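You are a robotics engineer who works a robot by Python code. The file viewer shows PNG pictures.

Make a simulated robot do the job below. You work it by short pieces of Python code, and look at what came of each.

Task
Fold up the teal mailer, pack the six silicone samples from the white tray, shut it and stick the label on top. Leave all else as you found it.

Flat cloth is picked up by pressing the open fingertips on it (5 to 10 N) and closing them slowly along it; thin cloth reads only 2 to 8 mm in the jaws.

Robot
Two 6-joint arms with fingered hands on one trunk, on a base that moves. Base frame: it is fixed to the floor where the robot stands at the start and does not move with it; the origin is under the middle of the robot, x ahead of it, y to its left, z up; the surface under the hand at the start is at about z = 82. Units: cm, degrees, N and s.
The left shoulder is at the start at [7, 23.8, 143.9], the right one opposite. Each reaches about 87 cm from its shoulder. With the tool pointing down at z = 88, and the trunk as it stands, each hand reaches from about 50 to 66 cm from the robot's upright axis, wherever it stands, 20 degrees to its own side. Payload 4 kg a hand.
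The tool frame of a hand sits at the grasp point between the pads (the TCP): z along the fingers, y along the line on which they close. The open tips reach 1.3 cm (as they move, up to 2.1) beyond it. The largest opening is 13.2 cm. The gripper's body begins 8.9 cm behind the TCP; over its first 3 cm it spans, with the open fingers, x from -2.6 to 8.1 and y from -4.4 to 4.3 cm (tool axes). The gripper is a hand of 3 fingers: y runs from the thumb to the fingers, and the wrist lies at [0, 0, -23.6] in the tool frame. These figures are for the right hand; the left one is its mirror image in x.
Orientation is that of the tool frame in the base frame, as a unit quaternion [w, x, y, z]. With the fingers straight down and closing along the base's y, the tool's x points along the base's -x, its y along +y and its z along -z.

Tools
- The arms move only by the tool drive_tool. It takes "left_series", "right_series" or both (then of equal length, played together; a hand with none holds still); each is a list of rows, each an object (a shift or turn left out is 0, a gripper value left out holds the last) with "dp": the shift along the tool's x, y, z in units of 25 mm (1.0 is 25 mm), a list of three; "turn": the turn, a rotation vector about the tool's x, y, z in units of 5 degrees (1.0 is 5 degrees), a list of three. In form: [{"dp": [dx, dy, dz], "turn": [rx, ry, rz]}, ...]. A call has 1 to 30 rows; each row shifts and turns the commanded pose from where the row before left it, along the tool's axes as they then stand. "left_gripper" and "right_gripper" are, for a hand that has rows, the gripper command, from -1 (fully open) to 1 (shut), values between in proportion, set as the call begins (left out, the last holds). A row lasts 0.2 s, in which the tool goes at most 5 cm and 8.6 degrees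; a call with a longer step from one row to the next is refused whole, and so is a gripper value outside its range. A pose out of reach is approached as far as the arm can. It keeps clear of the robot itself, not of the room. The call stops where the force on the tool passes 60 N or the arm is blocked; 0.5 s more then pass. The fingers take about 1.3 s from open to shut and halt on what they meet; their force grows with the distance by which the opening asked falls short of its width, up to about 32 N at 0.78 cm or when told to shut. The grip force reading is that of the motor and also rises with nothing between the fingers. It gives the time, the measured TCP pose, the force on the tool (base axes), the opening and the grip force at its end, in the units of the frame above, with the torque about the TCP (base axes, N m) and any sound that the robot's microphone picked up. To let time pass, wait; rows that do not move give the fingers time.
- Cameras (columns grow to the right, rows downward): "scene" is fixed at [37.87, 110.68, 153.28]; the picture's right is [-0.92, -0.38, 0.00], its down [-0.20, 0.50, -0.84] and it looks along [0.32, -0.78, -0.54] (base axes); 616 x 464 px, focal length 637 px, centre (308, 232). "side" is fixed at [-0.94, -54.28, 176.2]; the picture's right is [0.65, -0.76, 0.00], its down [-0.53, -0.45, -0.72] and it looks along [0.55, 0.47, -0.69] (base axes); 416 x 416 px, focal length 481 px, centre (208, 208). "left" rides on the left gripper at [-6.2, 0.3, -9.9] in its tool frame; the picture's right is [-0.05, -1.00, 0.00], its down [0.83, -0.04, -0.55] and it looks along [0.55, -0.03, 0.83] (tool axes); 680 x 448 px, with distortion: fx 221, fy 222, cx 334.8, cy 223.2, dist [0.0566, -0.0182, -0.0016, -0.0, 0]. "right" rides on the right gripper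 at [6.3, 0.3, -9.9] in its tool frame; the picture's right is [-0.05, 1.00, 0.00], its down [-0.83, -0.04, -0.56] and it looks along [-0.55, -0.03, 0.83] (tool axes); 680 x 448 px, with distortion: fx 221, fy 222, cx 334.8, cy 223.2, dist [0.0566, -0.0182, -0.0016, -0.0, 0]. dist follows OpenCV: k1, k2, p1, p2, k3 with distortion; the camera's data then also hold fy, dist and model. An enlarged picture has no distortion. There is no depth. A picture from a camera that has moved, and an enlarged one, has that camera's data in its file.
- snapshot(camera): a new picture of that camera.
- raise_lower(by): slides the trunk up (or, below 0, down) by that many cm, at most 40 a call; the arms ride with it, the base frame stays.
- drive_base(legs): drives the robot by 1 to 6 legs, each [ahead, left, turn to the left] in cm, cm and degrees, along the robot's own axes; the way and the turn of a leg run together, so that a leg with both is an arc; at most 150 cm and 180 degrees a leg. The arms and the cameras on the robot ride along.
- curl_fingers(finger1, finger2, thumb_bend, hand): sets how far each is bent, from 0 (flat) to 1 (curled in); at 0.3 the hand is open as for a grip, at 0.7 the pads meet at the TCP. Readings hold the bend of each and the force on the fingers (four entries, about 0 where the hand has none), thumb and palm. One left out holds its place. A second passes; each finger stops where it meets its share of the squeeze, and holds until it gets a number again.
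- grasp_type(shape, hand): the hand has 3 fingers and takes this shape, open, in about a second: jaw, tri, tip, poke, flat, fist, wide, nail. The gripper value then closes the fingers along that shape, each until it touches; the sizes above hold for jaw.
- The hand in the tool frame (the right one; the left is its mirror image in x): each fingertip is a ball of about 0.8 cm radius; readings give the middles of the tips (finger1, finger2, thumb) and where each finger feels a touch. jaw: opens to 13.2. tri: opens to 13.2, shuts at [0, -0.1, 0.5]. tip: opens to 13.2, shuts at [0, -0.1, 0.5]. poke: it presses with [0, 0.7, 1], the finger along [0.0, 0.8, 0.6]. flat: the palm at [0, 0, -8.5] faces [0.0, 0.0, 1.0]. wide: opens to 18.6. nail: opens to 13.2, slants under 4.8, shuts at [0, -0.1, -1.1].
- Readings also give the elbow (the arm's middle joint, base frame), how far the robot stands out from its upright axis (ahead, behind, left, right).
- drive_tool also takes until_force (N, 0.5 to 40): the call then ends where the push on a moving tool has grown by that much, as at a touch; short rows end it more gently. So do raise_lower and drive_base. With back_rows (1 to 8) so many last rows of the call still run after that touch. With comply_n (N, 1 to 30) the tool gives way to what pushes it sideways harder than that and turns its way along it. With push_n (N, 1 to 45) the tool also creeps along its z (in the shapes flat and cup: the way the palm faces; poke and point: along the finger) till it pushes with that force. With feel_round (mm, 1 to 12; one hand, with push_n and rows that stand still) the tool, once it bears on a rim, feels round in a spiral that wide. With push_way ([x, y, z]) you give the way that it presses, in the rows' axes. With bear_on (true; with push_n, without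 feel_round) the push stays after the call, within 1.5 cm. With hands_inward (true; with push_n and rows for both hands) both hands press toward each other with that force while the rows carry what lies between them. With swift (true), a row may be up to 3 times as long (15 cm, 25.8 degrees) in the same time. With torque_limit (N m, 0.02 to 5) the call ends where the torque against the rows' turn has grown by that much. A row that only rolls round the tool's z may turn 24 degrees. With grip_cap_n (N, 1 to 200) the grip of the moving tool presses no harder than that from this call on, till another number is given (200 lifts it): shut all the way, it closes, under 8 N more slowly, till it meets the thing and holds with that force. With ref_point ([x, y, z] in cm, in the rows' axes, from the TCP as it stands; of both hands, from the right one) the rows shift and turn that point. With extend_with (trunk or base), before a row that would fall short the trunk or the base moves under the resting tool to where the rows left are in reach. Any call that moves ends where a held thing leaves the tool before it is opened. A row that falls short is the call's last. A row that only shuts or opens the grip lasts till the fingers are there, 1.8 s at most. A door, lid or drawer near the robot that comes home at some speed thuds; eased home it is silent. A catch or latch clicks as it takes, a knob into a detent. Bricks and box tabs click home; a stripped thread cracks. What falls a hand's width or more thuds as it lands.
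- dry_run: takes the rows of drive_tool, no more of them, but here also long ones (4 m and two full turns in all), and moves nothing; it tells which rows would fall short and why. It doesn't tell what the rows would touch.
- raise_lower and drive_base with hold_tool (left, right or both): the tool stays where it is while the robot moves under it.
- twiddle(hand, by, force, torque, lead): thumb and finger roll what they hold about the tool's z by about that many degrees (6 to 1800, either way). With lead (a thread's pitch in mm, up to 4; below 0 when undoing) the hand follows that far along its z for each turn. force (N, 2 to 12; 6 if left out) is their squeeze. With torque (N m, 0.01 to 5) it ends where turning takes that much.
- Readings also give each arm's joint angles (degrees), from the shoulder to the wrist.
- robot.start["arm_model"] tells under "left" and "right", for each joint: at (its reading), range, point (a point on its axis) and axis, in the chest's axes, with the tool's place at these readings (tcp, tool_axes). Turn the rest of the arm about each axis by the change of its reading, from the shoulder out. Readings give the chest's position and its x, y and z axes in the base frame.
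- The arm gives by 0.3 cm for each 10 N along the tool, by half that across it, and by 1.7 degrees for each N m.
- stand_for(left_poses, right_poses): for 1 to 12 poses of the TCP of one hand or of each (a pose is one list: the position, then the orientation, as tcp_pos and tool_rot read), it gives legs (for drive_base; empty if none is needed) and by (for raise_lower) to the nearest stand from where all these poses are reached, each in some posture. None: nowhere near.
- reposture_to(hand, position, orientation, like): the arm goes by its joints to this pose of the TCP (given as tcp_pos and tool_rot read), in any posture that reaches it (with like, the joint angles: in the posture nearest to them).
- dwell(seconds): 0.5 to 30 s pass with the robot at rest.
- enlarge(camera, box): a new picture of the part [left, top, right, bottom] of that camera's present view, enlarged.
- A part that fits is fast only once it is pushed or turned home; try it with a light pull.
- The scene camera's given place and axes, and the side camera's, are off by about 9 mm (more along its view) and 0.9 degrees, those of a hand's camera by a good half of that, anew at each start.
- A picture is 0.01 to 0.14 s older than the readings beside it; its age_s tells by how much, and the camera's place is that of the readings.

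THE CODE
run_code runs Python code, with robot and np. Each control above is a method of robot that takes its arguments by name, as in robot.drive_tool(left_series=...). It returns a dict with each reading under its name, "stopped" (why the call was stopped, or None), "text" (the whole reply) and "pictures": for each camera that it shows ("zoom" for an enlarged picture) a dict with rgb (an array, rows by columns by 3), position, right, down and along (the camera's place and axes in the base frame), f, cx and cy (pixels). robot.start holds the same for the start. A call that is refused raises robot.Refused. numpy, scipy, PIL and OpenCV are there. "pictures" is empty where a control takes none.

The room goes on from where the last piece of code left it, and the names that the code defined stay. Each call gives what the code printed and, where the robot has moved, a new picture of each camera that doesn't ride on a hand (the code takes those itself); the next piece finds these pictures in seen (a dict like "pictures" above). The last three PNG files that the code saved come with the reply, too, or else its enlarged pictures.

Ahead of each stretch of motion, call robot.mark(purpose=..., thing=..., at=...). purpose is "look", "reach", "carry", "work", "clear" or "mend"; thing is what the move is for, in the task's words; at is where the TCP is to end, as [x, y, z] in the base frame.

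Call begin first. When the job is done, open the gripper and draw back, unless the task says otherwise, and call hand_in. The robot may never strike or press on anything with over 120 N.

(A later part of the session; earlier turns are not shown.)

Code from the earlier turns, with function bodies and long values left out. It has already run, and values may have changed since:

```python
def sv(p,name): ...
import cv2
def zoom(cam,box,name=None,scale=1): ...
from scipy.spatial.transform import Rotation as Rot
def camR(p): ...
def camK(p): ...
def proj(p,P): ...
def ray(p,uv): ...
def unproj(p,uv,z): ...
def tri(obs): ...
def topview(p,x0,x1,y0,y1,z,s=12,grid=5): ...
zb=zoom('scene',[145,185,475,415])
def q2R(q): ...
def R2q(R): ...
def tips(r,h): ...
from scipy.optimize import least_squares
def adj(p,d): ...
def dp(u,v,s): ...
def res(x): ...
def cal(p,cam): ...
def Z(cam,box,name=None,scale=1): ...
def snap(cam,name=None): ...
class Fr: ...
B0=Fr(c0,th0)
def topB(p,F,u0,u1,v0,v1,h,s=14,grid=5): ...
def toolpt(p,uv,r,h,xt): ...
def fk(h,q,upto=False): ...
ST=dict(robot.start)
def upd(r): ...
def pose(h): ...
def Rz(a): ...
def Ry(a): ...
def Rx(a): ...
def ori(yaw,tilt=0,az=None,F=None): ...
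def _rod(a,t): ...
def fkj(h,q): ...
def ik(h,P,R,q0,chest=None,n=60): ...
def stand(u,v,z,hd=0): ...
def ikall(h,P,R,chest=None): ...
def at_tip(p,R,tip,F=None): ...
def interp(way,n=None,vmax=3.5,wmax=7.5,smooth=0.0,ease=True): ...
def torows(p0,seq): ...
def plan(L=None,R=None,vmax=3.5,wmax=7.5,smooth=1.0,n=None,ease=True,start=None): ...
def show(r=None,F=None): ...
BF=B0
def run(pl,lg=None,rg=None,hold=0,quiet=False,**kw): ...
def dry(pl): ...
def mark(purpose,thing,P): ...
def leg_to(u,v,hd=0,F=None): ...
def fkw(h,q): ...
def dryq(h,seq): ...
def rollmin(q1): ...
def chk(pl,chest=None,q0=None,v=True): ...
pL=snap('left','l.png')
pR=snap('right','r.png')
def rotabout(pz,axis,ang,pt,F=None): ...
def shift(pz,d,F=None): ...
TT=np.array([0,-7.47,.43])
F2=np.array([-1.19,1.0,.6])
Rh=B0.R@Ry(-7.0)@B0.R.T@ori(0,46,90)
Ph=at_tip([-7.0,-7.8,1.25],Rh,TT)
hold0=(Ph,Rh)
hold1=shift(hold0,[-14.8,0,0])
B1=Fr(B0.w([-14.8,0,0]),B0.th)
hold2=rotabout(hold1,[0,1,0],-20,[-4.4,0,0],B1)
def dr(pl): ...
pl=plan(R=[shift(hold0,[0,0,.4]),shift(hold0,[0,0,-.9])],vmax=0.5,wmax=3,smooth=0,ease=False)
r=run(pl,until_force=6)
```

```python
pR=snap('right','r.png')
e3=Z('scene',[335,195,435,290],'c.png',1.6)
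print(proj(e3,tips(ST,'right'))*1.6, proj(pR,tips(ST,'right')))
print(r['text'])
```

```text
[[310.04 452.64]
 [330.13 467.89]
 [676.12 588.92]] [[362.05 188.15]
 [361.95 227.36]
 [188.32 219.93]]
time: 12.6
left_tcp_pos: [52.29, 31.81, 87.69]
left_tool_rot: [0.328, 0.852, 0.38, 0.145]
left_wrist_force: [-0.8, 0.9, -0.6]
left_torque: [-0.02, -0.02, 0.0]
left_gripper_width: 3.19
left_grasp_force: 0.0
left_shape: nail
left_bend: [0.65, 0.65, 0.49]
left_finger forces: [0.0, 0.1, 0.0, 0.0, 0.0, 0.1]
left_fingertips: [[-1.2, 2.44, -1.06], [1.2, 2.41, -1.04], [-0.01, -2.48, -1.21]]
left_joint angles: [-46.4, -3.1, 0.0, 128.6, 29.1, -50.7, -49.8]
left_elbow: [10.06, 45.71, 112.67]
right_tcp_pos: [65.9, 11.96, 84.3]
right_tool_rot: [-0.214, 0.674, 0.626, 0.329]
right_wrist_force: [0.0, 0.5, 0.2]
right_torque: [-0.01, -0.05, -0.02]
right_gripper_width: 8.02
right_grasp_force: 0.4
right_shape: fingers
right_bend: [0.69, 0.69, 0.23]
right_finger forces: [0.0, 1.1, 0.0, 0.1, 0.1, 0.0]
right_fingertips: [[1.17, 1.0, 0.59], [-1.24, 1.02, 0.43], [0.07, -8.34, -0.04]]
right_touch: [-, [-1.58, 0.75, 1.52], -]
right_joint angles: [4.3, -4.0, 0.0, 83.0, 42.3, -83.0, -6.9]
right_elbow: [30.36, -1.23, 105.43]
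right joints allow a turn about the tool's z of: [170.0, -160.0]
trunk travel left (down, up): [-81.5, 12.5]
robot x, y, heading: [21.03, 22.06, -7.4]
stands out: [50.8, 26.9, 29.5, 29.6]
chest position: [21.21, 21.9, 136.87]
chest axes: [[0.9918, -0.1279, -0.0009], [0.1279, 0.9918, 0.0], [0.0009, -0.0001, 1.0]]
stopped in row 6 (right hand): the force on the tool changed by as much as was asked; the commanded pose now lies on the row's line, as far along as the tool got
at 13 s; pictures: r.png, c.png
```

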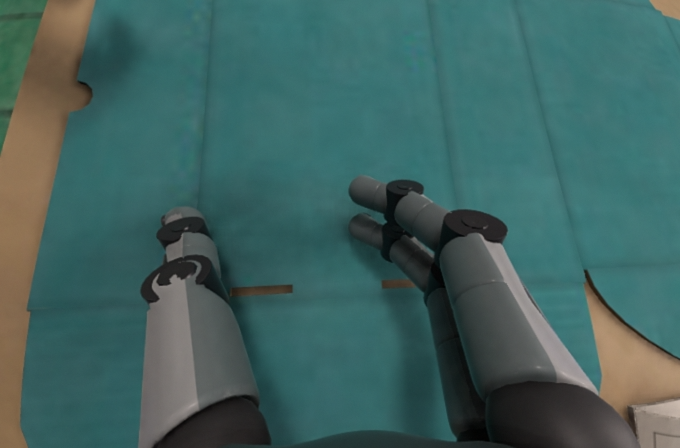

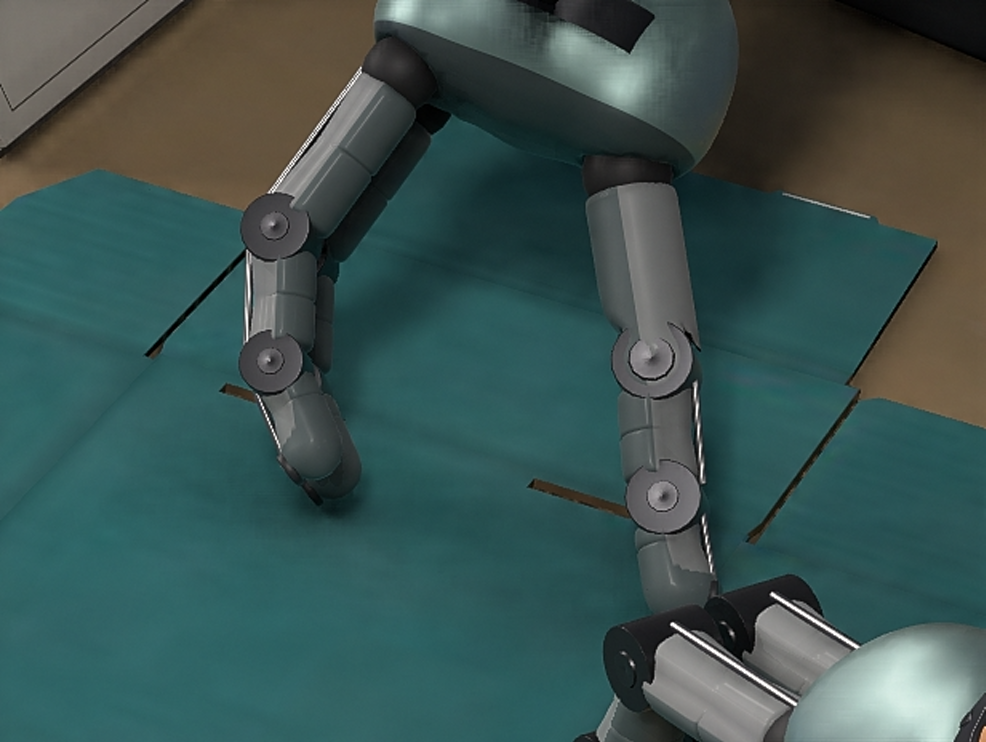

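```python
def tw(h,d): return (pose(h)[1].T@BF.d(d)).tolist()
def fing(h): print(h,'bend',ST[h+'_bend'],'tips',ST[h+'_fingertips'],'touch',ST.get(h+'_touch'),'T',np.array(ST[h+'_torque'])@BF.R)
def upd(r):
    if 'left_tcp_pos' in r:
        for h in('left','right'): ST.pop(h+'_touch',None)
    for k,v in r.items():
        if k not in('pictures',): ST[k]=v
    return r
mark('work','teal mailer',hold1[0])
r=upd(robot.curl_fingers(thumb_bend=0.32,hand='right')); show(r); fing('right')
p0=pose('right')
pl=plan(R=[shift(p0,[-0.01,0,0])],n=4,ease=False); pl2=plan(R=[shift(p0,[-5,0,0])],vmax=1.0); pl['right']+=pl2['right']
r=run(pl,push_n=9,push_way=tw('right',[0,0,-1]),bear_on=True); fing('right')
pR=snap('right'); sv(topB(pR,B0,-28,16,-22,14,0.2,20),'a.png')
```

```text
stopped: None | ['time: 13.6']
left tcp [-15.73   9.95   5.69] z [ 0.55 -0.38 -0.74] y [ 0.61 -0.42  0.67] F [-1.17 -0.35 -0.1 ] w 3.19 gf 0.1 ff [0.0, 0.0, 0.0, 0.1, 0.1, 0.0]
    tips [[-15.51, 8.34, 8.11], [-14.15, 10.32, 8.07], [-17.91, 11.45, 4.93]] q [-46.0, -3.0, 128.0, 29.0, -51.0, -50.0]
right tcp [ 0.24 -8.08  2.29] z [ 0.08  0.72 -0.69] y [0.99 0.   0.12] F [0.14 1.33 2.6 ] w 7.09 gf 1.6 ff [0.0, 2.5, 0.0, 0.1, 0.1, 0.1]
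    tips [[1.18, -6.84, 2.84], [1.46, -8.46, 1.15], [-7.25, -7.81, 1.07]] q [4.0, -4.0, 83.0, 42.0, -83.0, -7.0]
right bend [0.69, 0.69, 0.33] tips [[1.17, 1.0, 0.59], [-1.19, 1.07, 0.62], [-0.01, -7.58, 0.41]] touch [None, [-1.63, 0.83, 1.53], None] T [0.01 0.01 0.03]
stopped: None | ['time: 16.2', "right joints allow a turn about the tool's z of: [180.0, -160.0]"]
left tcp [-15.75   9.93   5.7 ] z [ 0.55 -0.38 -0.74] y [ 0.61 -0.42  0.67] F [-0.61  0.02  0.4 ] w 3.19 gf 0.1 ff [0.0, 0.0, 0.0, 0.0, 0.0, 0.0]
    tips [[-15.53, 8.32, 8.12], [-14.16, 10.29, 8.08], [-17.93, 11.43, 4.94]] q [-46.0, -3.0, 128.0, 29.0, -51.0, -50.0]
right tcp [-4.52 -8.22  2.42] z [ 0.09  0.72 -0.69] y [0.99 0.   0.13] F [ 4.89 -1.2  12.2 ] w 7.3 gf 5.4 ff [0.0, 6.3, 0.0, 0.0, 4.3, 0.1]
    tips [[-3.59, -6.98, 2.98], [-2.91, -8.6, 1.28], [-12.04, -7.98, 1.26]] q [-5.0, -4.0, 92.0, 42.0, -84.0, -7.0]
right bend [0.69, 0.65, 0.32] tips [[1.17, 1.0, 0.59], [-1.23, 1.45, 0.66], [0.04, -7.61, 0.29]] touch [None, [-1.63, 1.51, 1.56], [-0.5, -8.54, 0.77]] T [ 0.04  0.18 -0.01]
at 16 s; pictures: scene, side, a.png
```

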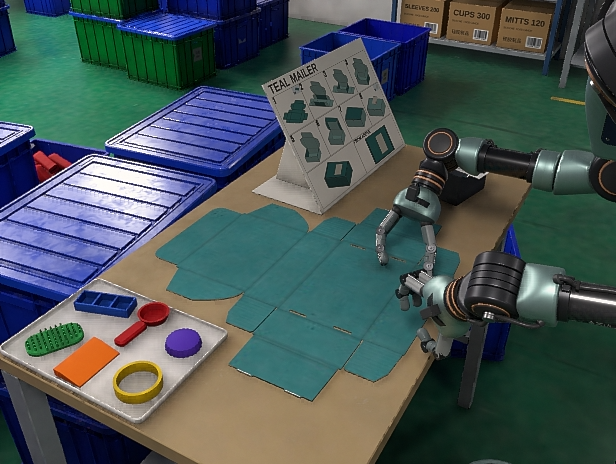

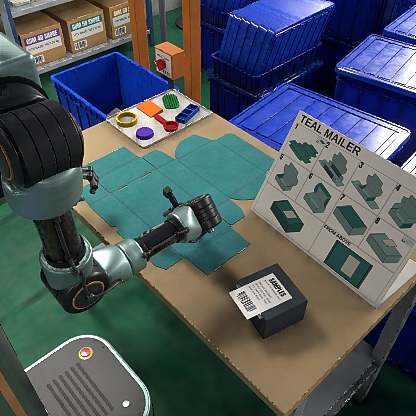

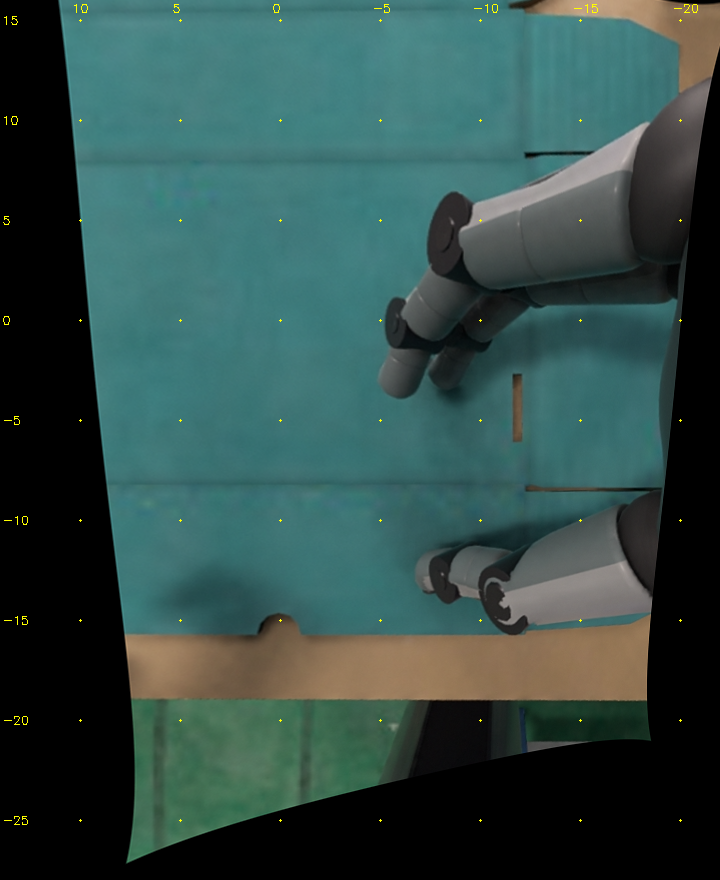

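```python
F2=np.array([-1.17,7.39,.53])
Rh=B0.R@Ry(-3.1)@B0.R.T@ori(0,36,90); print('heights',(Rh@TT)[2],(Rh@F2)[2])
hold0=(at_tip([-6.8,-10.0,1.25],Rh,TT),Rh); print(B0.l(hold0[0]+Rh@F2),B0.l(hold0[0]-23.6*Rh[:,2]))
hold1=shift(hold0,[-14.8,0,0]); hold2=rotabout(hold1,[0,1,0],-20,[-4.4,0,0],B1)
pl=plan(R=[hold0,hold1,hold2],smooth=0); chk(pl); dr(pl)
mark('mend','teal mailer',hold0[0])
p0=pose('right')
pl=plan(R=[shift(p0,[0.5,0,1.2]),shift(hold0,[-.5,0,1.0]),hold0],vmax=.9,wmax=2.5,smooth=1)
r=run(pl,rg=-1); fing('right')
r=upd(robot.drive_tool(right_series=[{'dp':[0,0,0]}]*5,push_n=8,push_way=tw('right',[0,0,-1]),bear_on=True)); show(r); fing('right')
for t,c in zip(ST['right_fingertips'],ST.get('right_touch',[])):
    if c: print(np.array(c)-t,np.linalg.norm(np.array(c)-t))
```

```text
heights -0.7513369813904784 -0.7152115345852084
[  8.08 -10.89   1.29] [ -0.39 -24.12  21.07]
right rows 10 bad [] rollmargin -4.3 maxstep 7 end [-33. -11. 119.  32. -71. -22.] min [-33. -11.  85.  28. -90. -22.] max [  6.  -5. 119.  38. -71.  -1.]
dry {'right hand would fall short': "row 8, 9, 10 (row 8: the arm would meet the robot's body; short by 0.7 cm and 7.0 degrees; the last pose is in reach with the trunk moved by 5.0 cm; with extend_with the robot looks for a place from which the rows are in reach)"}
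stopped: None | ['time: 18.5', "right joints allow a turn about the tool's z of: [170.0, -170.0]"]
left tcp [-15.71   9.85   5.78] z [ 0.55 -0.38 -0.74] y [ 0.61 -0.42  0.67] F [0.2  0.02 0.8 ] w 3.19 gf 0.1 ff [0.0, 0.0, 0.0, 0.1, 0.0, 0.1]
    tips [[-15.49, 8.24, 8.2], [-14.12, 10.22, 8.16], [-17.89, 11.36, 5.02]] q [-46.0, -3.0, 128.0, 29.0, -51.0, -50.0]
right tcp [  0.31 -10.01   1.87] z [ 0.03  0.59 -0.81] y [1.   0.   0.04] F [-0.22  0.17  4.1 ] w 13.17 gf 0.0 ff [0.0, 1.8, 0.0, 0.0, 2.8, 0.0]
    tips [[7.65, -8.7, 2.49], [7.72, -10.74, 1.07], [-7.28, -9.82, 1.33]] q [6.0, -6.0, 84.0, 30.0, -88.0, -1.0]
right bend [0.3, 0.3, 0.3] tips [[1.22, 7.36, 0.52], [-1.26, 7.37, 0.47], [0.04, -7.61, 0.29]] touch [None, [-1.63, 7.92, 1.1], [-0.5, -8.44, 1.07]] T [-0.04  0.14  0.02]
stopped: None | ['time: 20.0', "right joints allow a turn about the tool's z of: [170.0, -170.0]"]
left tcp [-15.76   9.85   5.8 ] z [ 0.55 -0.38 -0.74] y [ 0.61 -0.42  0.67] F [-0.35 -0.45 -0.2 ] w 3.19 gf 0.1 ff [0.0, 0.0, 0.1, 0.0, 0.1, 0.0]
    tips [[-15.54, 8.23, 8.22], [-14.17, 10.21, 8.18], [-17.94, 11.35, 5.04]] q [-46.0, -3.0, 128.0, 29.0, -51.0, -50.0]
right tcp [  0.23 -10.02   1.76] z [ 0.03  0.59 -0.81] y [1.   0.   0.04] F [-2.26 -0.48  7.5 ] w 13.14 gf 0.1 ff [0.0, 3.1, 0.0, 0.1, 5.6, 0.1]
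    tips [[7.57, -8.71, 2.37], [7.83, -10.68, 0.95], [-7.33, -9.85, 1.19]] q [6.0, -6.0, 84.0, 30.0, -88.0, -1.0]
right bend [0.3, 0.29, 0.3] tips [[1.22, 7.36, 0.52], [-1.22, 7.56, 0.51], [0.0, -7.58, 0.31]] touch [None, [-1.62, 8.05, 1.14], [-0.51, -8.36, 1.04]] T [0.01 0.19 0.03]
[-0.4   0.49  0.63] 0.8927485648266263
[-0.51 -0.78  0.73] 1.1838074167701431
at 20 s; pictures: scene, side
```

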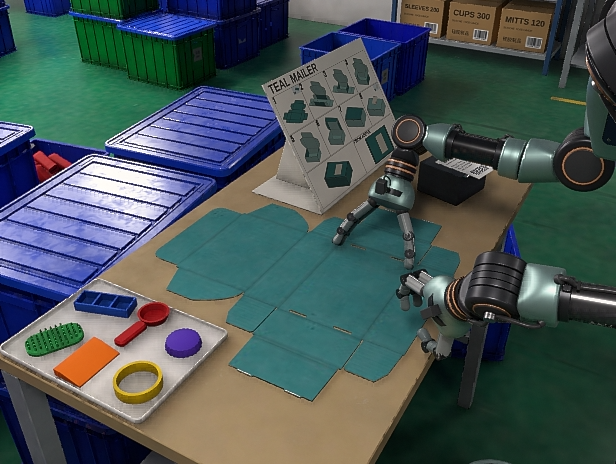

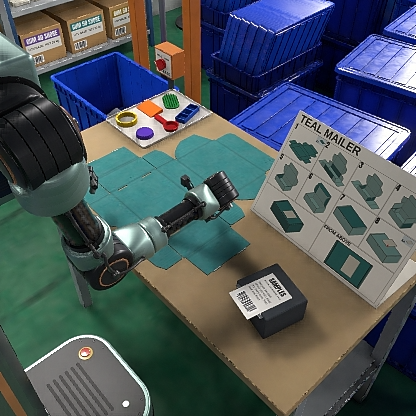

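```python
mark('mend','teal mailer',B0.w([1.8,-10,1.0]))
r=upd(robot.curl_fingers(finger1=0.18,finger2=0.18,thumb_bend=0.18,hand='right')); show(r); fing('right')
pR=snap('right','r.png'); e3=Z('scene',[320,195,435,290],'c.png',1.6)
for nm,p in[('R',pR)]: print(proj(p,tips(ST,'right')))
```

```text
stopped: None | ['time: 21.2']
left tcp [-15.62   9.96   5.84] z [ 0.55 -0.38 -0.74] y [ 0.61 -0.42  0.67] F [-0.81 -0.   -0.3 ] w 3.19 gf 0.0 ff [0.0, 0.0, 0.1, 0.1, 0.1, 0.0]
    tips [[-15.4, 8.35, 8.26], [-14.04, 10.33, 8.22], [-17.81, 11.47, 5.08]] q [-46.0, -3.0, 129.0, 29.0, -51.0, -50.0]
right tcp [  0.34 -10.09   1.47] z [ 0.04  0.59 -0.81] y [1.   0.   0.05] F [-0.96  0.38  0.  ] w 15.98 gf 0.1 ff [0.0, 0.0, 0.0, 0.1, 0.1, 0.0]
    tips [[8.9, -9.15, 2.66], [9.03, -11.13, 1.22], [-8.42, -10.23, 1.21]] q [6.0, -6.0, 84.0, 30.0, -88.0, -1.0]
right bend [0.18, 0.18, 0.18] tips [[1.22, 8.61, -0.09], [-1.23, 8.67, -0.09], [-0.02, -8.76, -0.19]] touch None T [ 0.03 -0.01  0.  ]
[[522.47 186.57]
 [503.92 228.66]
 [175.49 225.36]]
at 21 s; pictures: scene, side, r.png, c.png
```

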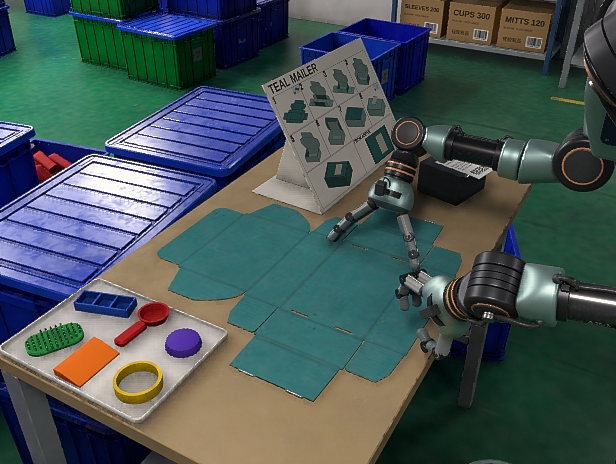

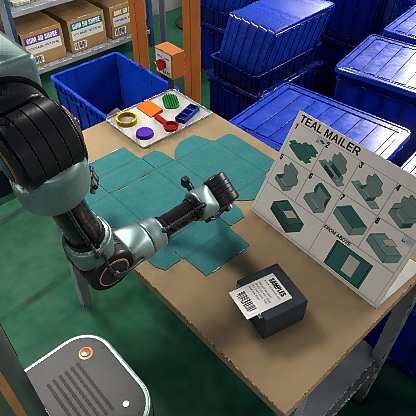

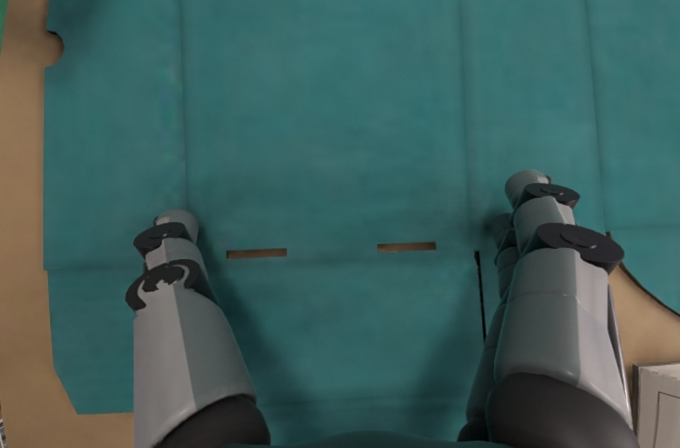

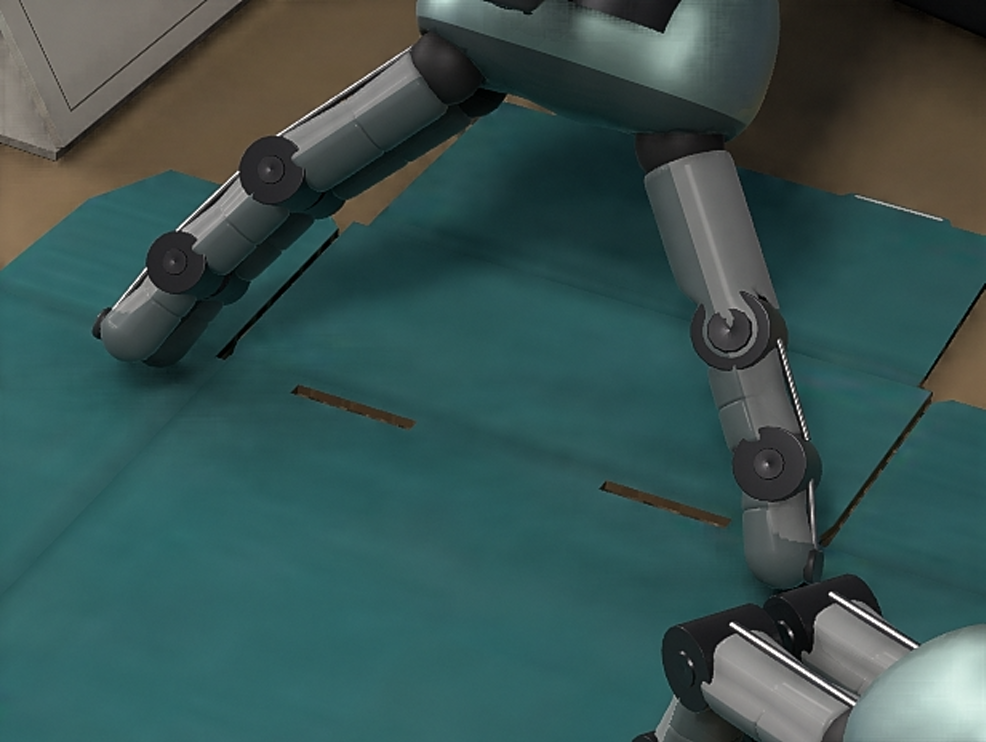

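```python
HM=0.22
def panels(a):
    """a: dict of fold angles (deg, + = inward). returns dict name -> (3D polygon in blank frame)"""
    def H(pt,ax,ang):
        M=np.eye(4); Q=Rot.from_rotvec(np.array(ax,float)*np.radians(ang)).as_matrix(); p=np.array([pt[0],pt[1],HM-.1]); M[:3,:3]=Q; M[:3,3]=p-Q@p; return M
    g=lambda k:a.get(k,0); out={}
    def add(n,M,poly):
        P=np.c_[np.array(poly,float),np.full(len(poly),HM),np.ones(len(poly))]; out[n]=(P@M.T)[:,:3]
    I=np.eye(4); add('base',I,[(-8.15,-12.45),(8.15,-12.45),(8.15,12.45),(-8.15,12.45)])
    Mf=H((-8.15,0),[0,1,0],g('f')); Mb=H((8.15,0),[0,-1,0],g('b')); Ml=Mb@H((15.75,0),[0,-1,0],g('lid')); Mt=Ml@H((31.65,0),[0,-1,0],g('tuck'))
    add('f',Mf,[(-8.15,-12.3),(-15.65,-12.3),(-15.65,-1.1),(-14.6,0),(-15.65,1.1),(-15.65,12.3),(-8.15,12.3)])
    add('b',Mb,[(8.15,-12.3),(15.65,-12.3),(15.65,12.3),(8.15,12.3)])
    add('lid',Ml,[(15.75,-11.45),(31.65,-11.45),(31.65,11.45),(15.75,11.45)])
    add('tuck',Mt,[(31.65,-11.05),(37.15,-10.85),(38.1,-10),(38.5,-8.6),(38.5,8.6),(38.1,10),(37.15,10.85),(31.65,11.05)])
    for s,n in((1,'L'),(-1,'R')):
        m=lambda poly:[(u,s*v) for u,v in poly]
        add('s1'+n,I,m([(2.64,11.67),(6,11.67),(6,12.11),(2.64,12.11)])); add('s2'+n,I,m([(-2.64,11.67),(-6,11.67),(-6,12.11),(-2.64,12.11)]))
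        add('fe'+n,Mf@H((0,s*12.25),[s,0,0],g('fe'+n)),m([(-8.5,12.25),(-8.5,19.6),(-8.9,20.03),(-13.83,20.03),(-15.07,17.5),(-15.46,12.25)]))
        add('be'+n,Mb@H((0,s*12.25),[s,0,0],g('be'+n)),m([(8.5,12.25),(8.5,19.6),(8.9,20.03),(13.83,20.03),(15.07,17.5),(15.46,12.25)]))
        add('df'+n,Ml@H((0,s*11.4),[s,0,0],g('df'+n)),m([(15.9,11.4),(16.3,13),(18,15),(20,16.6),(22.54,18.12),(28.53,18.12),(30.95,11.4)]))
        Mw=H((0,s*12.45),[s,0,0],g('w'+n)); Mr=Mw@H((0,s*20.05),[s,0,0],g('r'+n)); Mi=Mr@H((0,s*20.6),[s,0,0],g('i'+n))
        add('w'+n,Mw,m([(-8.28,12.45),(-8.28,20.1),(8.28,20.1),(8.28,12.45)]))
        add('r'+n,Mr,m([(-7.88,20.05),(-7.88,20.6),(7.88,20.6),(7.88,20.05)]))
        add('i'+n,Mi,m([(-7.88,20.6),(-7.54,28.05),(-5.93,28.05),(-5.7,28.35),(-2.9,28.35),(-2.7,28.05),(2.7,28.05),(2.9,28.35),(5.7,28.35),(5.93,28.05),(7.54,28.05),(7.88,20.6)]))
    return out
def overlay(p,F,a,scale=1.5,only=None,col=(255,255,0)):
    im=cv2.resize(p['rgb'],None,fx=scale,fy=scale,interpolation=cv2.INTER_CUBIC)
    for n,P in panels(a).items():
        if only and n not in only: continue
        for i in range(len(P)):
            L=P[i]+np.linspace(0,1,12)[:,None]*(P[(i+1)%len(P)]-P[i]); uv=(proj(p,F.w(L))+.5)*scale-.5
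            for j in range(11):
                if np.abs(uv[j:j+2]).max()<5000: cv2.line(im,tuple((uv[j]*8).astype(int)),tuple((uv[j+1]*8).astype(int)),col,1,cv2.LINE_AA,3)
    return im
def fit2d(pairs):
    A=np.array([p[0] for p in pairs],float)[:,:2]; W=np.array([p[1] for p in pairs],float)[:,:2]
    a=A-A.mean(0); w=W-W.mean(0); th=np.degrees(np.arctan2((a[:,0]*w[:,1]-a[:,1]*w[:,0]).sum(),(a*w).sum()))
    c=W.mean(0)-Rz(th)[:2,:2]@A.mean(0); F=Fr(c,th); print('fit: centre in B0',B0.l([c[0],c[1],82])[:2],'dth',round(th-B0.th,2),'res',np.abs(F.w(np.c_[A,np.zeros(len(A))])[:,:2]-W).max().round(2)); return F
# automatic fit of the flat outline against the teal mask
def tealness(p):
    im=p['rgb'].astype(np.float32); return (im[...,1]-im[...,0])/(im.sum(-1)/3+20)
def fitflat(ps,F,a={},keys=None):
    P=panels(a); pts=[];nrm=[]
    outline={'iL':[0,10,1,3,5,7,9],'iR':[0,10,1,3,5,7,9],'feL':[2,3,4],'feR':[2,3,4],'beL':[2,3,4],'beR':[2,3,4],'dfL':[4,5],'dfR':[4,5],'tuck':[0,3,6],'f':[1,4]}
    for n,es in outline.items():
        if keys and n not in keys: continue
        c=P[n].mean(0)
        for i in es:
            A,Bb=P[n][i],P[n][(i+1)%len(P[n])]; d=Bb-A; L=np.linalg.norm(d); nn=np.array([d[1],-d[0],0])/L
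            if nn@(A-c)<0: nn=-nn
            for t in np.arange(.3,L-.29,.5): pts.append(A+d*t/L); nrm.append(nn)
    pts=np.array(pts);nrm=np.array(nrm); T=[cv2.GaussianBlur(tealness(p),(0,0),.7) for p in ps]
    for it,rng in enumerate((2.0,1.0,.6)):
        rows=[];rhs=[]
        for p,t in zip(ps,T):
            s=np.linspace(-rng,rng,41); uv=proj(p,F.w(pts[:,None]+nrm[:,None]*s[None,:,None])).astype(np.float32)
            val=cv2.remap(t,uv[...,0],uv[...,1],cv2.INTER_LINEAR,borderValue=np.nan)
            for k in range(len(pts)):
                v=val[k]
                if np.isnan(v).any() or v[:4].min()<.25 or v[-4:].max()>-.08: continue
                mid=(v[:4].mean()+v[-4:].mean())/2; j=np.argmax(v<mid); off=s[j-1]+(s[j]-s[j-1])*(v[j-1]-mid)/(v[j-1]-v[j])
                rows.append([nrm[k,0],nrm[k,1],(-pts[k,1]*nrm[k,0]+pts[k,0]*nrm[k,1])]); rhs.append(off)
        A=np.array(rows);b=np.array(rhs); x=least_squares(lambda x:A@x-b,np.zeros(3),loss='cauchy',f_scale=.1).x
        F=Fr(F.w([x[0],x[1],0]),F.th+np.degrees(x[2]))
    print('fitflat n',len(b),'centre in B0',B0.l(F.c)[:2],'dth',round(F.th-B0.th,2),'mad',np.median(np.abs(A@x-b)).round(2)); return F
F=fitflat([cal(zb,'scene')],B0)
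zs=Z('scene',[140,180,520,430]); BF=fitflat([zs],B0)
sv(overlay(zs,BF,{},1.6),'a.png')
```

```text
fitflat n 352 centre in B0 [ 0.05 -0.03] dth 0.07 mad 0.03
fitflat n 290 centre in B0 [-0.24 -0.12] dth -0.11 mad 0.03
at 21 s; pictures: a.png
```

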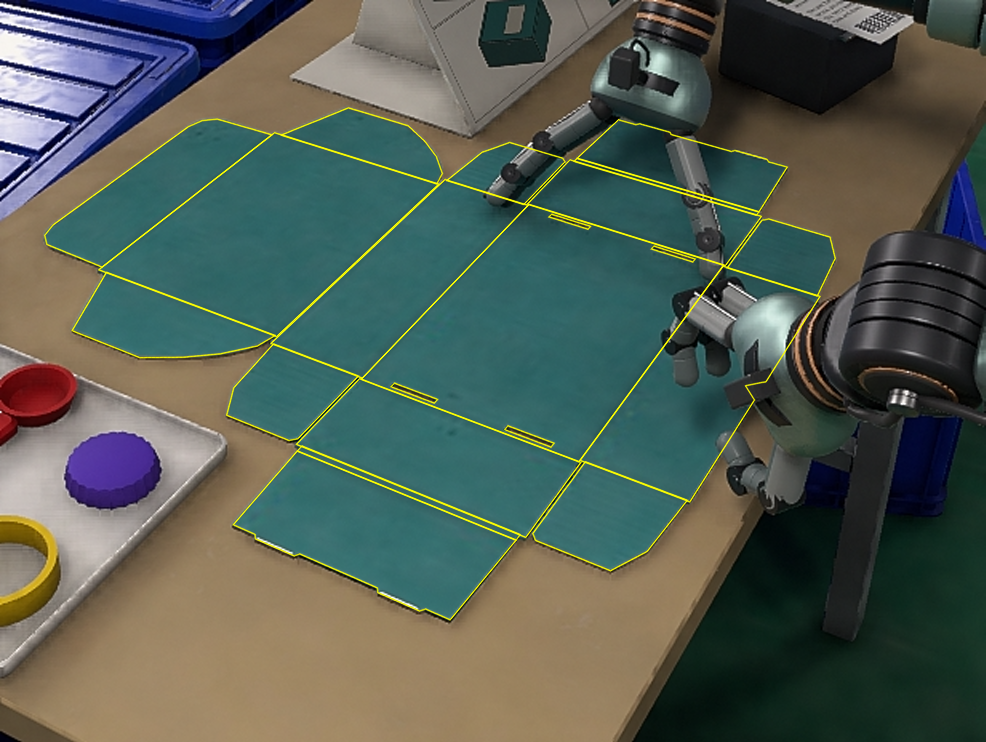

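```python
TT=np.array([-0.02,-8.76,-0.19]); F2=np.array([-1.23,8.67,-0.09])
Rh=B0.R@Ry(-3.0)@B0.R.T@ori(0,42,90); print('heights',(Rh@TT)[2],(Rh@F2)[2])
hold0=(at_tip([-6.6,-10.2,1.35],Rh,TT,BF),Rh); print(B0.l(hold0[0]+Rh@F2),B0.l(hold0[0]-23.6*Rh[:,2]))
hold1=shift(hold0,[-14.6,0,0]); hold2=rotabout(hold1,[0,1,0],-20,[-4.4,0,0],B1)
pl=plan(R=[hold0,hold1,hold2],smooth=0); chk(pl); dr(pl)
mark('work','teal mailer',hold1[0])
pl=plan(R=[shift(hold0,[-.6,0,.2]),hold0],vmax=.9,wmax=2.5,smooth=1)
r=run(pl,quiet=True)
r=upd(robot.drive_tool(right_series=[{'dp':[0,0,0]}]*4,push_n=6,push_way=tw('right',[0,0,-1]),bear_on=True)); show(r); fing('right')
offs=[np.array(c)-t for t,c in zip(ST['right_fingertips'],ST.get('right_touch',[])) if c]; print(offs)
if offs and max(np.linalg.norm(o) for o in offs)<0.97:
    pl=plan(R=[shift(pose('right'),[-14.4,0,0])],vmax=1.2)
    r=run(pl,push_n=6,push_way=tw('right',[0,0,-1]),bear_on=True); fing('right')
    zs=Z('scene',[180,180,560,450]); sv(zs,'a.png')
```

```text
heights -0.3308232378594188 -0.3013585968800942
[ 10.59 -11.14   1.38] [  0.98 -25.96  19.2 ]
right rows 9 bad [] rollmargin 2.2 maxstep 7 end [-29.  -5. 114.  42. -71. -21.] min [-29.  -5.  80.  36. -87. -21.] max [  9.  -3. 114.  42. -71.  -3.]
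dry {}
stopped: None | ['time: 23.9', "right joints allow a turn about the tool's z of: [170.0, -160.0]"]
left tcp [-15.52  10.05   5.81] z [ 0.55 -0.38 -0.74] y [ 0.61 -0.42  0.67] F [-0.01 -0.71 -0.2 ] w 3.19 gf 0.1 ff [0.1, 0.0, 0.0, 0.0, 0.1, 0.0]
    tips [[-15.29, 8.44, 8.23], [-13.94, 10.42, 8.19], [-17.71, 11.55, 5.05]] q [-46.0, -3.0, 128.0, 29.0, -51.0, -50.0]
right tcp [  2.16 -10.08   1.31] z [ 0.03  0.67 -0.75] y [1.   0.   0.04] F [-0.58 -0.18  6.3 ] w 15.88 gf 3.4 ff [0.0, 1.0, 0.0, 0.0, 5.9, 0.1]
    tips [[10.72, -9.22, 2.58], [10.86, -11.04, 0.95], [-6.54, -10.23, 1.05]] q [10.0, -3.0, 77.0, 39.0, -85.0, -4.0]
right bend [0.18, 0.18, 0.16] tips [[1.22, 8.61, -0.09], [-1.23, 8.67, -0.09], [-0.01, -8.7, -0.18]] touch [None, [-1.64, 8.67, 0.34], [-0.51, -9.31, 0.31]] T [-0.02  0.47  0.07]
[array([-0.41,  0.  ,  0.43]), array([-0.5 , -0.61,  0.49])]
stopped: stopped in row 3 (right hand): the held thing left the tool; the commanded pose is now the measured one | ['time: 24.9', "right joints allow a turn about the tool's z of: [170.0, -160.0]", 'stopped in row 3 (right hand): the held thing left the tool; the commanded pose is now the measured one']
left tcp [-15.35  10.     5.75] z [ 0.55 -0.38 -0.74] y [ 0.61 -0.42  0.67] F [-0.71  0.01  0.8 ] w 3.19 gf 0.1 ff [0.1, 0.1, 0.1, 0.0, 0.0, 0.1]
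    tips [[-15.12, 8.39, 8.17], [-13.76, 10.37, 8.13], [-17.54, 11.51, 4.99]] q [-46.0, -3.0, 129.0, 29.0, -51.0, -50.0]
right tcp [  1.57 -10.09   1.47] z [ 0.03  0.67 -0.74] y [ 1.   -0.    0.04] F [1.05 0.44 1.  ] w 16.64 gf 0.5 ff [0.0, 0.7, 0.0, 0.0, 0.0, 0.1]
    tips [[10.15, -9.24, 2.66], [10.19, -11.02, 0.95], [-7.88, -10.6, 1.7]] q [9.0, -2.0, 79.0, 39.0, -86.0, -3.0]
right bend [0.18, 0.19, 0.03] tips [[1.22, 8.61, -0.09], [-1.25, 8.59, 0.0], [0.0, -9.44, -0.77]] touch [None, [-1.6, 8.5, 0.53], None] T [ 0.01 -0.05  0.01]
at 25 s; pictures: scene, side, a.png
```

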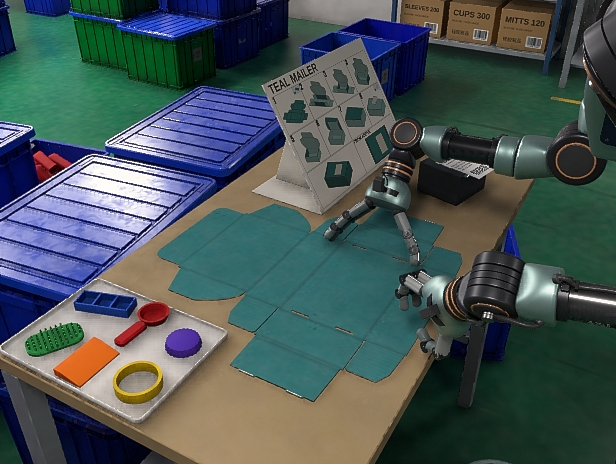

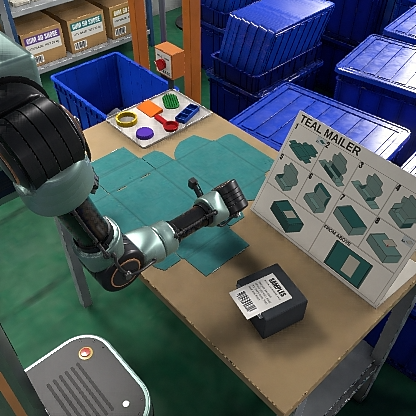

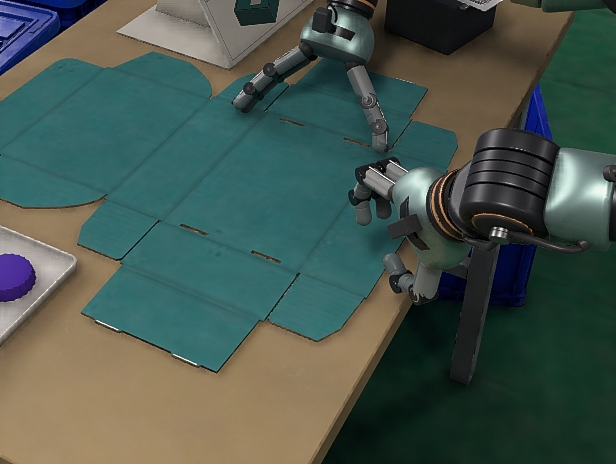

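```python
mark('mend','teal mailer',B0.w([3.4,-10,0.5]))
r=upd(robot.grasp_type(shape='wide',hand='right')); show(r); fing('right')
zs=Z('scene',[140,180,520,430]); BF=fitflat([zs],BF)
e3=Z('scene',[310,195,440,290],'c.png',1.6)
```

```text
stopped: None | ['time: 25.9']
left tcp [-15.4   10.     5.77] z [ 0.55 -0.38 -0.74] y [ 0.61 -0.42  0.67] F [ 0.22 -0.17  0.  ] w 3.19 gf 0.2 ff [0.0, 0.0, 0.0, 0.0, 0.1, 0.0]
    tips [[-15.17, 8.39, 8.2], [-13.81, 10.37, 8.15], [-17.59, 11.49, 5.01]] q [-46.0, -3.0, 129.0, 29.0, -51.0, -50.0]
right tcp [  1.52 -10.04   1.48] z [ 0.03  0.67 -0.74] y [1.   0.   0.04] F [ 0.67 -0.52  0.1 ] w 18.56 gf 0.0 ff [0.0, 0.1, 0.1, 0.1, 0.0, 0.1]
    tips [[11.69, -9.94, 3.53], [11.7, -11.74, 1.9], [-8.65, -11.07, 2.19]] q [9.0, -3.0, 79.0, 39.0, -86.0, -3.0]
right bend [0.03, 0.02, 0.0] tips [[1.18, 10.24, -1.19], [-1.25, 10.19, -1.17], [-0.03, -10.14, -1.48]] touch None T [-0.03 -0.01 -0.02]
fitflat n 290 centre in B0 [-0.32 -0.12] dth -0.17 mad 0.04
at 26 s; pictures: scene, side, c.png
```

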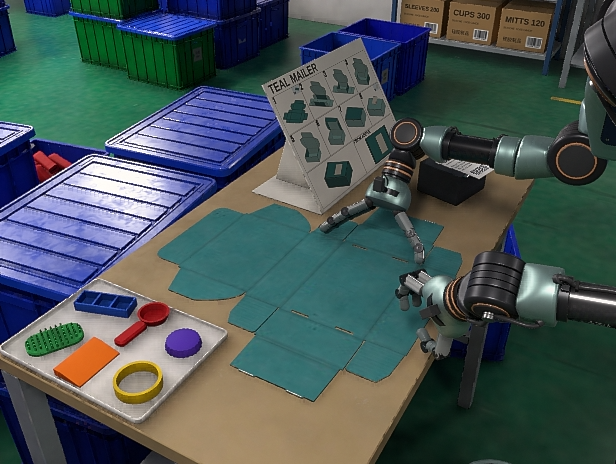

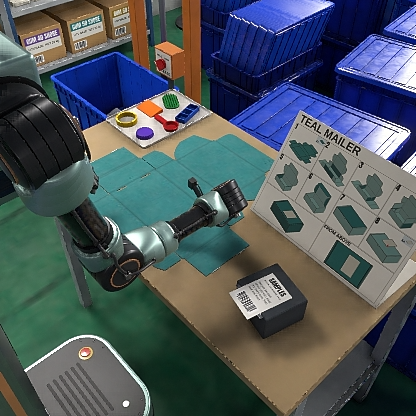

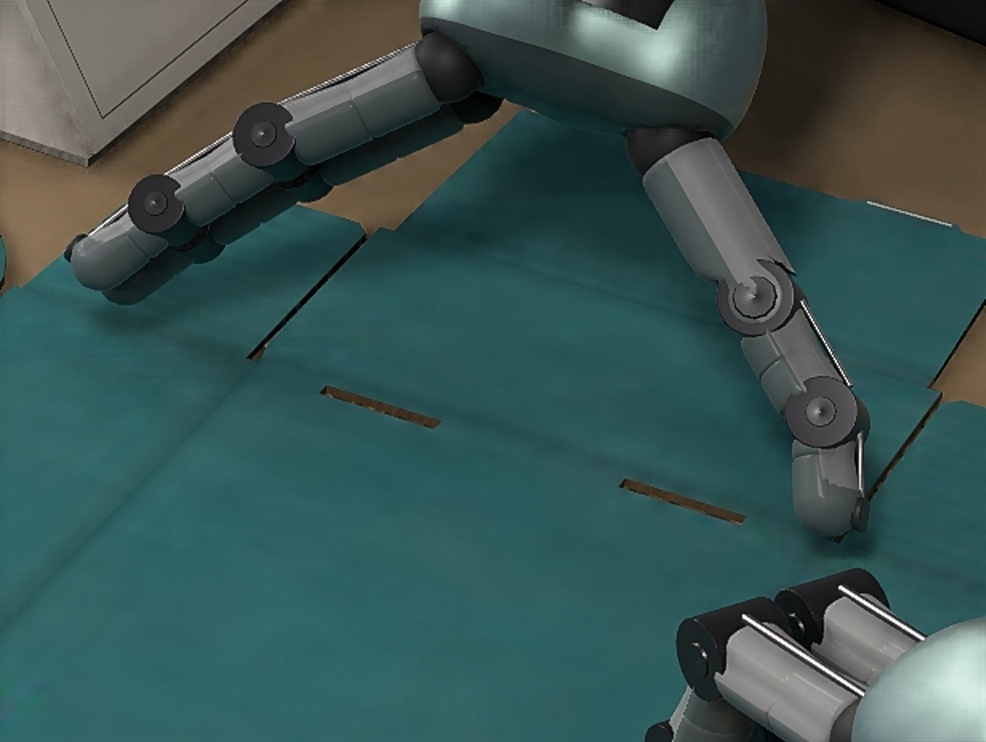

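```python
TT=np.array([-0.03,-10.14,-1.48]); F2=np.array([-1.25,10.19,-1.17])
Rh=B0.R@Ry(-2.7)@B0.R.T@ori(0,40,90); print('heights',(Rh@TT)[2],(Rh@F2)[2])
hold0=(at_tip([-6.7,-10.0,1.45],Rh,TT,BF),Rh); print(B0.l(hold0[0]+Rh@F2),B0.l(hold0[0]-23.6*Rh[:,2]))
hold1=shift(hold0,[-14.5,0,0])
mark('work','teal mailer',hold1[0])
pl=plan(R=[hold0],vmax=.9,wmax=2.5,smooth=1)
r=run(pl,quiet=True)
pl=plan(R=[shift(pose('right'),[-0.01,0,0])],n=5,ease=False); pl['right']+=plan(R=[shift(pose('right'),[-4,0,0])],vmax=1.2)['right']
r=run(pl,push_n=7,push_way=tw('right',[0,0,-1]),bear_on=True); fing('right')
offs=[np.array(c)-t for t,c in zip(ST['right_fingertips'],ST.get('right_touch',[])) if c]; print(offs)
zs=Z('scene',[160,180,540,440]); sv(zs,'a.png'); F1=fitflat([zs],Fr(BF.w([-3,0,0]),BF.th))
```

```text
heights 0.6355655449958085 0.5726992133604872
[ 13.3  -10.84   1.39] [  2.28 -24.3   18.87]
stopped: None | ['time: 29.2', "right joints allow a turn about the tool's z of: [170.0, -160.0]"]
left tcp [-15.31  10.1    5.77] z [ 0.55 -0.38 -0.74] y [ 0.61 -0.42  0.67] F [-0.62  0.12  1.5 ] w 3.19 gf 0.0 ff [0.1, 0.1, 0.0, 0.0, 0.0, 0.1]
    tips [[-15.08, 8.49, 8.2], [-13.73, 10.47, 8.15], [-17.5, 11.59, 5.01]] q [-46.0, -3.0, 128.0, 29.0, -51.0, -50.0]
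right tcp [-0.26 -9.01  0.36] z [ 0.03  0.64 -0.77] y [1.   0.   0.04] F [ 2.16 -1.13  6.6 ] w 18.61 gf 0.0 ff [0.0, 1.6, 0.0, 0.0, 6.0, 0.0]
    tips [[9.9, -8.85, 2.47], [9.87, -10.69, 1.05], [-10.51, -10.03, 1.17]] q [5.0, -5.0, 81.0, 35.0, -85.0, -3.0]
right bend [0.02, 0.02, 0.0] tips [[1.18, 10.24, -1.19], [-1.14, 10.14, -1.29], [0.04, -10.21, -1.6]] touch [None, [-1.53, 10.24, -0.88], [-0.49, -10.73, -1.06]] T [-0.13  0.41  0.07]
[array([-0.39,  0.1 ,  0.41]), array([-0.53, -0.52,  0.54])]
fitflat n 273 centre in B0 [-1.36 -0.15] dth -1.0 mad 0.04
at 29 s; pictures: scene, side, a.png
```

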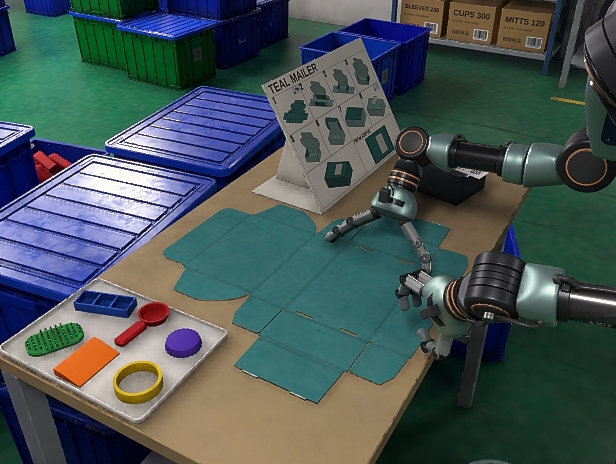

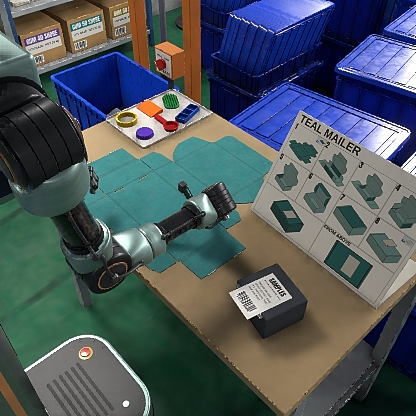

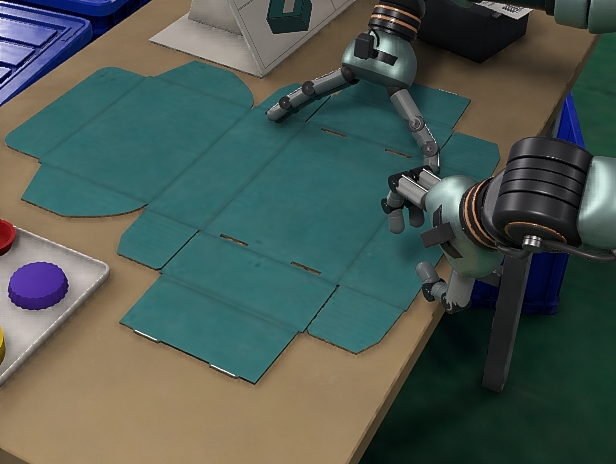

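```python
BF=F1
def mir(v): return np.array([-v[0],v[1],v[2]])
Rh=B0.R@Ry(-0.6)@B0.R.T@ori(0,40,90); print('heights',(Rh@TT)[2],(Rh@F2)[2])
Rl=B0.R@Ry(-0.6)@B0.R.T@ori(0,40,-90); print('heights',(Rl@mir(TT))[2],(Rl@mir(F2))[2])
hR=(at_tip([13.5,-10.3,1.4],Rh,F2,BF),Rh); hL=(at_tip([13.5,10.3,1.4],Rl,mir(F2),BF),Rl); print(BF.l(hR[0]+Rh@TT))
pl=plan(L=[(hL[0]+BF.d([-5,0,5]),Rl),shift(hL,[0,0,2.0])],R=[shift(pose('right'),[0,0,.6]),shift(hR,[0,0,.3]),hR],smooth=2); chk(pl); dr(pl)
mark('reach','teal mailer',hL[0])
r=run(pl,lg=-1,quiet=True)
r=upd(robot.grasp_type(shape='wide',hand='left')); show(r); fing('left')
```

```text
heights 1.008217149920096 0.19948987888882774
heights 1.008217149920096 0.19948987888882774
[-6.85 -9.92  2.21]
left rows 11 bad [] rollmargin 4.4 maxstep 9 end [ 11.   5.  78.  45. -90.  -1.] min [-42.  -2.  78.  28. -93. -44.] max [ 11.   6. 128.  46. -55.   2.]
right rows 11 bad [] rollmargin 4.3 maxstep 1 end [ 11.  -5.  75.  35. -86.  -2.] min [  6.  -5.  75.  35. -86.  -3.] max [ 11.  -5.  81.  35. -85.  -2.]
dry {}
stopped: None | ['time: 32.8']
left tcp [3.35 8.33 3.14] z [ 0.02 -0.64 -0.77] y [1.   0.02 0.02] F [0.44 0.47 0.2 ] w 18.56 gf 0.0 ff [0.0, 0.0, 0.0, 0.0, 0.0, 0.0]
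    tips [[13.63, 8.38, 4.94], [13.51, 10.22, 3.48], [-6.77, 9.18, 4.04]] q [10.0, 5.0, 81.0, 45.0, -90.0, -1.0]
right tcp [ 3.02 -8.64  0.71] z [ 0.    0.64 -0.76] y [1.   0.02 0.02] F [ 0.42 -0.14  0.1 ] w 18.56 gf 0.0 ff [0.1, 0.0, 0.1, 0.0, 0.1, 0.1]
    tips [[13.23, -8.31, 2.55], [13.18, -10.15, 1.13], [-7.19, -9.83, 1.79]] q [10.0, -5.0, 77.0, 35.0, -86.0, -2.0]
left bend [0.03, 0.03, 0.0] tips [[-1.16, 10.3, -1.17], [1.18, 10.19, -1.24], [0.12, -10.09, -1.47]] touch None T [-0.05 -0.03  0.  ]
at 33 s; pictures: scene, side
```

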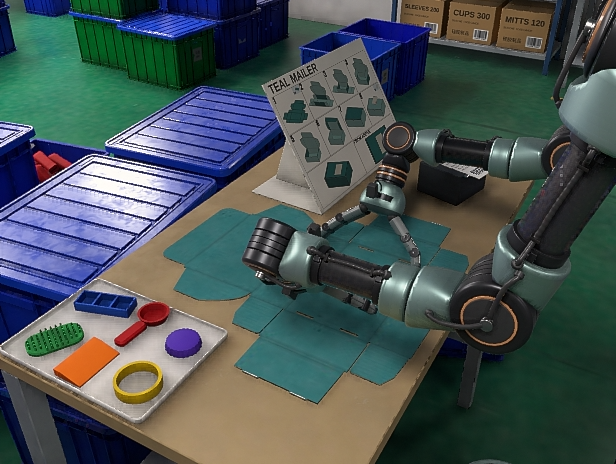

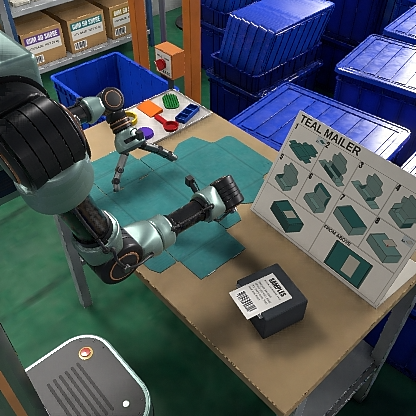

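```python
def tipw(h,i): return BF.l(tips(ST,h))[i]
gl=rotabout(pose('left'),[0,1,0],1.5,tipw('left',1)); gr=rotabout(pose('right'),[0,1,0],1.2,tipw('right',1))
gl=shift(gl,[0,0,0.70-tipw('left',1)[2]]); gr=shift(gr,[0,0,0.70-tipw('right',1)[2]])
mark('work','teal mailer',gr[0]+B0.d([-13.3,0,0]))
r=run(plan(L=[gl],R=[gr],vmax=.8)); fing('left'); fing('right')
fl,fr=ST['left_wrist_force'][2],ST['right_wrist_force'][2]
if min(fl,fr)>1.5:
    pl=plan(L=[shift(pose('left'),[-13.6,0,0],B0)],R=[shift(pose('right'),[-13.25,0,0],B0)],vmax=1.3)
    r=run(pl); fing('left'); fing('right')
    zs=Z('scene',[200,190,580,460]); sv(zs,'a.png')
```

```text
stopped: None | ['time: 34.1', "left joints allow a turn about the tool's z of: [160.0, -170.0]", "right joints allow a turn about the tool's z of: [170.0, -170.0]"]
left tcp [3.14 8.36 0.72] z [ 0.01 -0.64 -0.77] y [ 1.    0.02 -0.01] F [-0.27  1.17  1.7 ] w 18.57 gf 0.1 ff [0.0, 2.4, 0.0, 0.0, 0.0, 0.1]
    tips [[13.31, 8.55, 2.46], [13.33, 10.36, 0.89], [-7.08, 9.07, 1.91]] q [11.0, 5.0, 75.0, 44.0, -88.0, -3.0]
right tcp [ 2.98 -8.74  0.56] z [-0.01  0.64 -0.77] y [1.   0.02 0.  ] F [-0.64  0.21  2.3 ] w 18.56 gf 0.1 ff [0.0, 2.2, 0.0, 0.1, 0.0, 0.1]
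    tips [[13.21, -8.4, 2.26], [13.15, -10.24, 0.85], [-7.21, -9.93, 1.78]] q [10.0, -5.0, 76.0, 35.0, -86.0, -2.0]
left bend [0.02, 0.01, 0.0] tips [[-1.18, 10.17, -1.35], [1.21, 10.24, -1.3], [0.0, -10.2, -1.48]] touch [None, [1.63, 10.34, -0.74], None] T [ 0.09 -0.22  0.03]
right bend [0.02, 0.02, 0.0] tips [[1.18, 10.24, -1.19], [-1.14, 10.14, -1.29], [0.04, -10.21, -1.6]] touch [None, [-1.6, 10.19, -0.85], None] T [-0.05 -0.24  0.07]
stopped: None | ['time: 36.9', "left joints allow a turn about the tool's z of: [170.0, -170.0]", "right joints allow a turn about the tool's z of: [170.0, -170.0]"]
left tcp [-10.3    8.18   0.98] z [ 0.01 -0.64 -0.77] y [ 1.    0.02 -0.01] F [-0.06  0.4   1.2 ] w 18.51 gf 0.1 ff [0.0, 0.8, 0.0, 0.1, 0.0, 0.0]
    tips [[-0.12, 8.34, 2.67], [-0.23, 10.05, 1.02], [-20.51, 8.92, 2.22]] q [-13.0, 7.0, 102.0, 47.0, -88.0, 0.0]
right tcp [-10.25  -8.88   0.66] z [-0.01  0.64 -0.77] y [1.   0.02 0.  ] F [-0.25  0.37  0.8 ] w 18.63 gf 0.1 ff [0.0, 1.6, 0.0, 0.0, 0.0, 0.1]
    tips [[-0.02, -8.56, 2.36], [-0.08, -10.4, 0.95], [-20.45, -10.06, 1.88]] q [-14.0, -8.0, 101.0, 33.0, -89.0, -3.0]
left bend [0.02, 0.04, 0.0] tips [[-1.18, 10.17, -1.35], [1.19, 10.11, -1.18], [0.0, -10.2, -1.48]] touch [None, [1.58, 10.13, -0.57], None] T [ 0.01 -0.08  0.04]
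right bend [0.02, 0.02, 0.0] tips [[1.18, 10.24, -1.19], [-1.14, 10.14, -1.29], [0.04, -10.21, -1.6]] touch [None, [-1.62, 10.22, -0.82], None] T [-0.02 -0.15 -0.01]
at 37 s; pictures: scene, side, a.png
```

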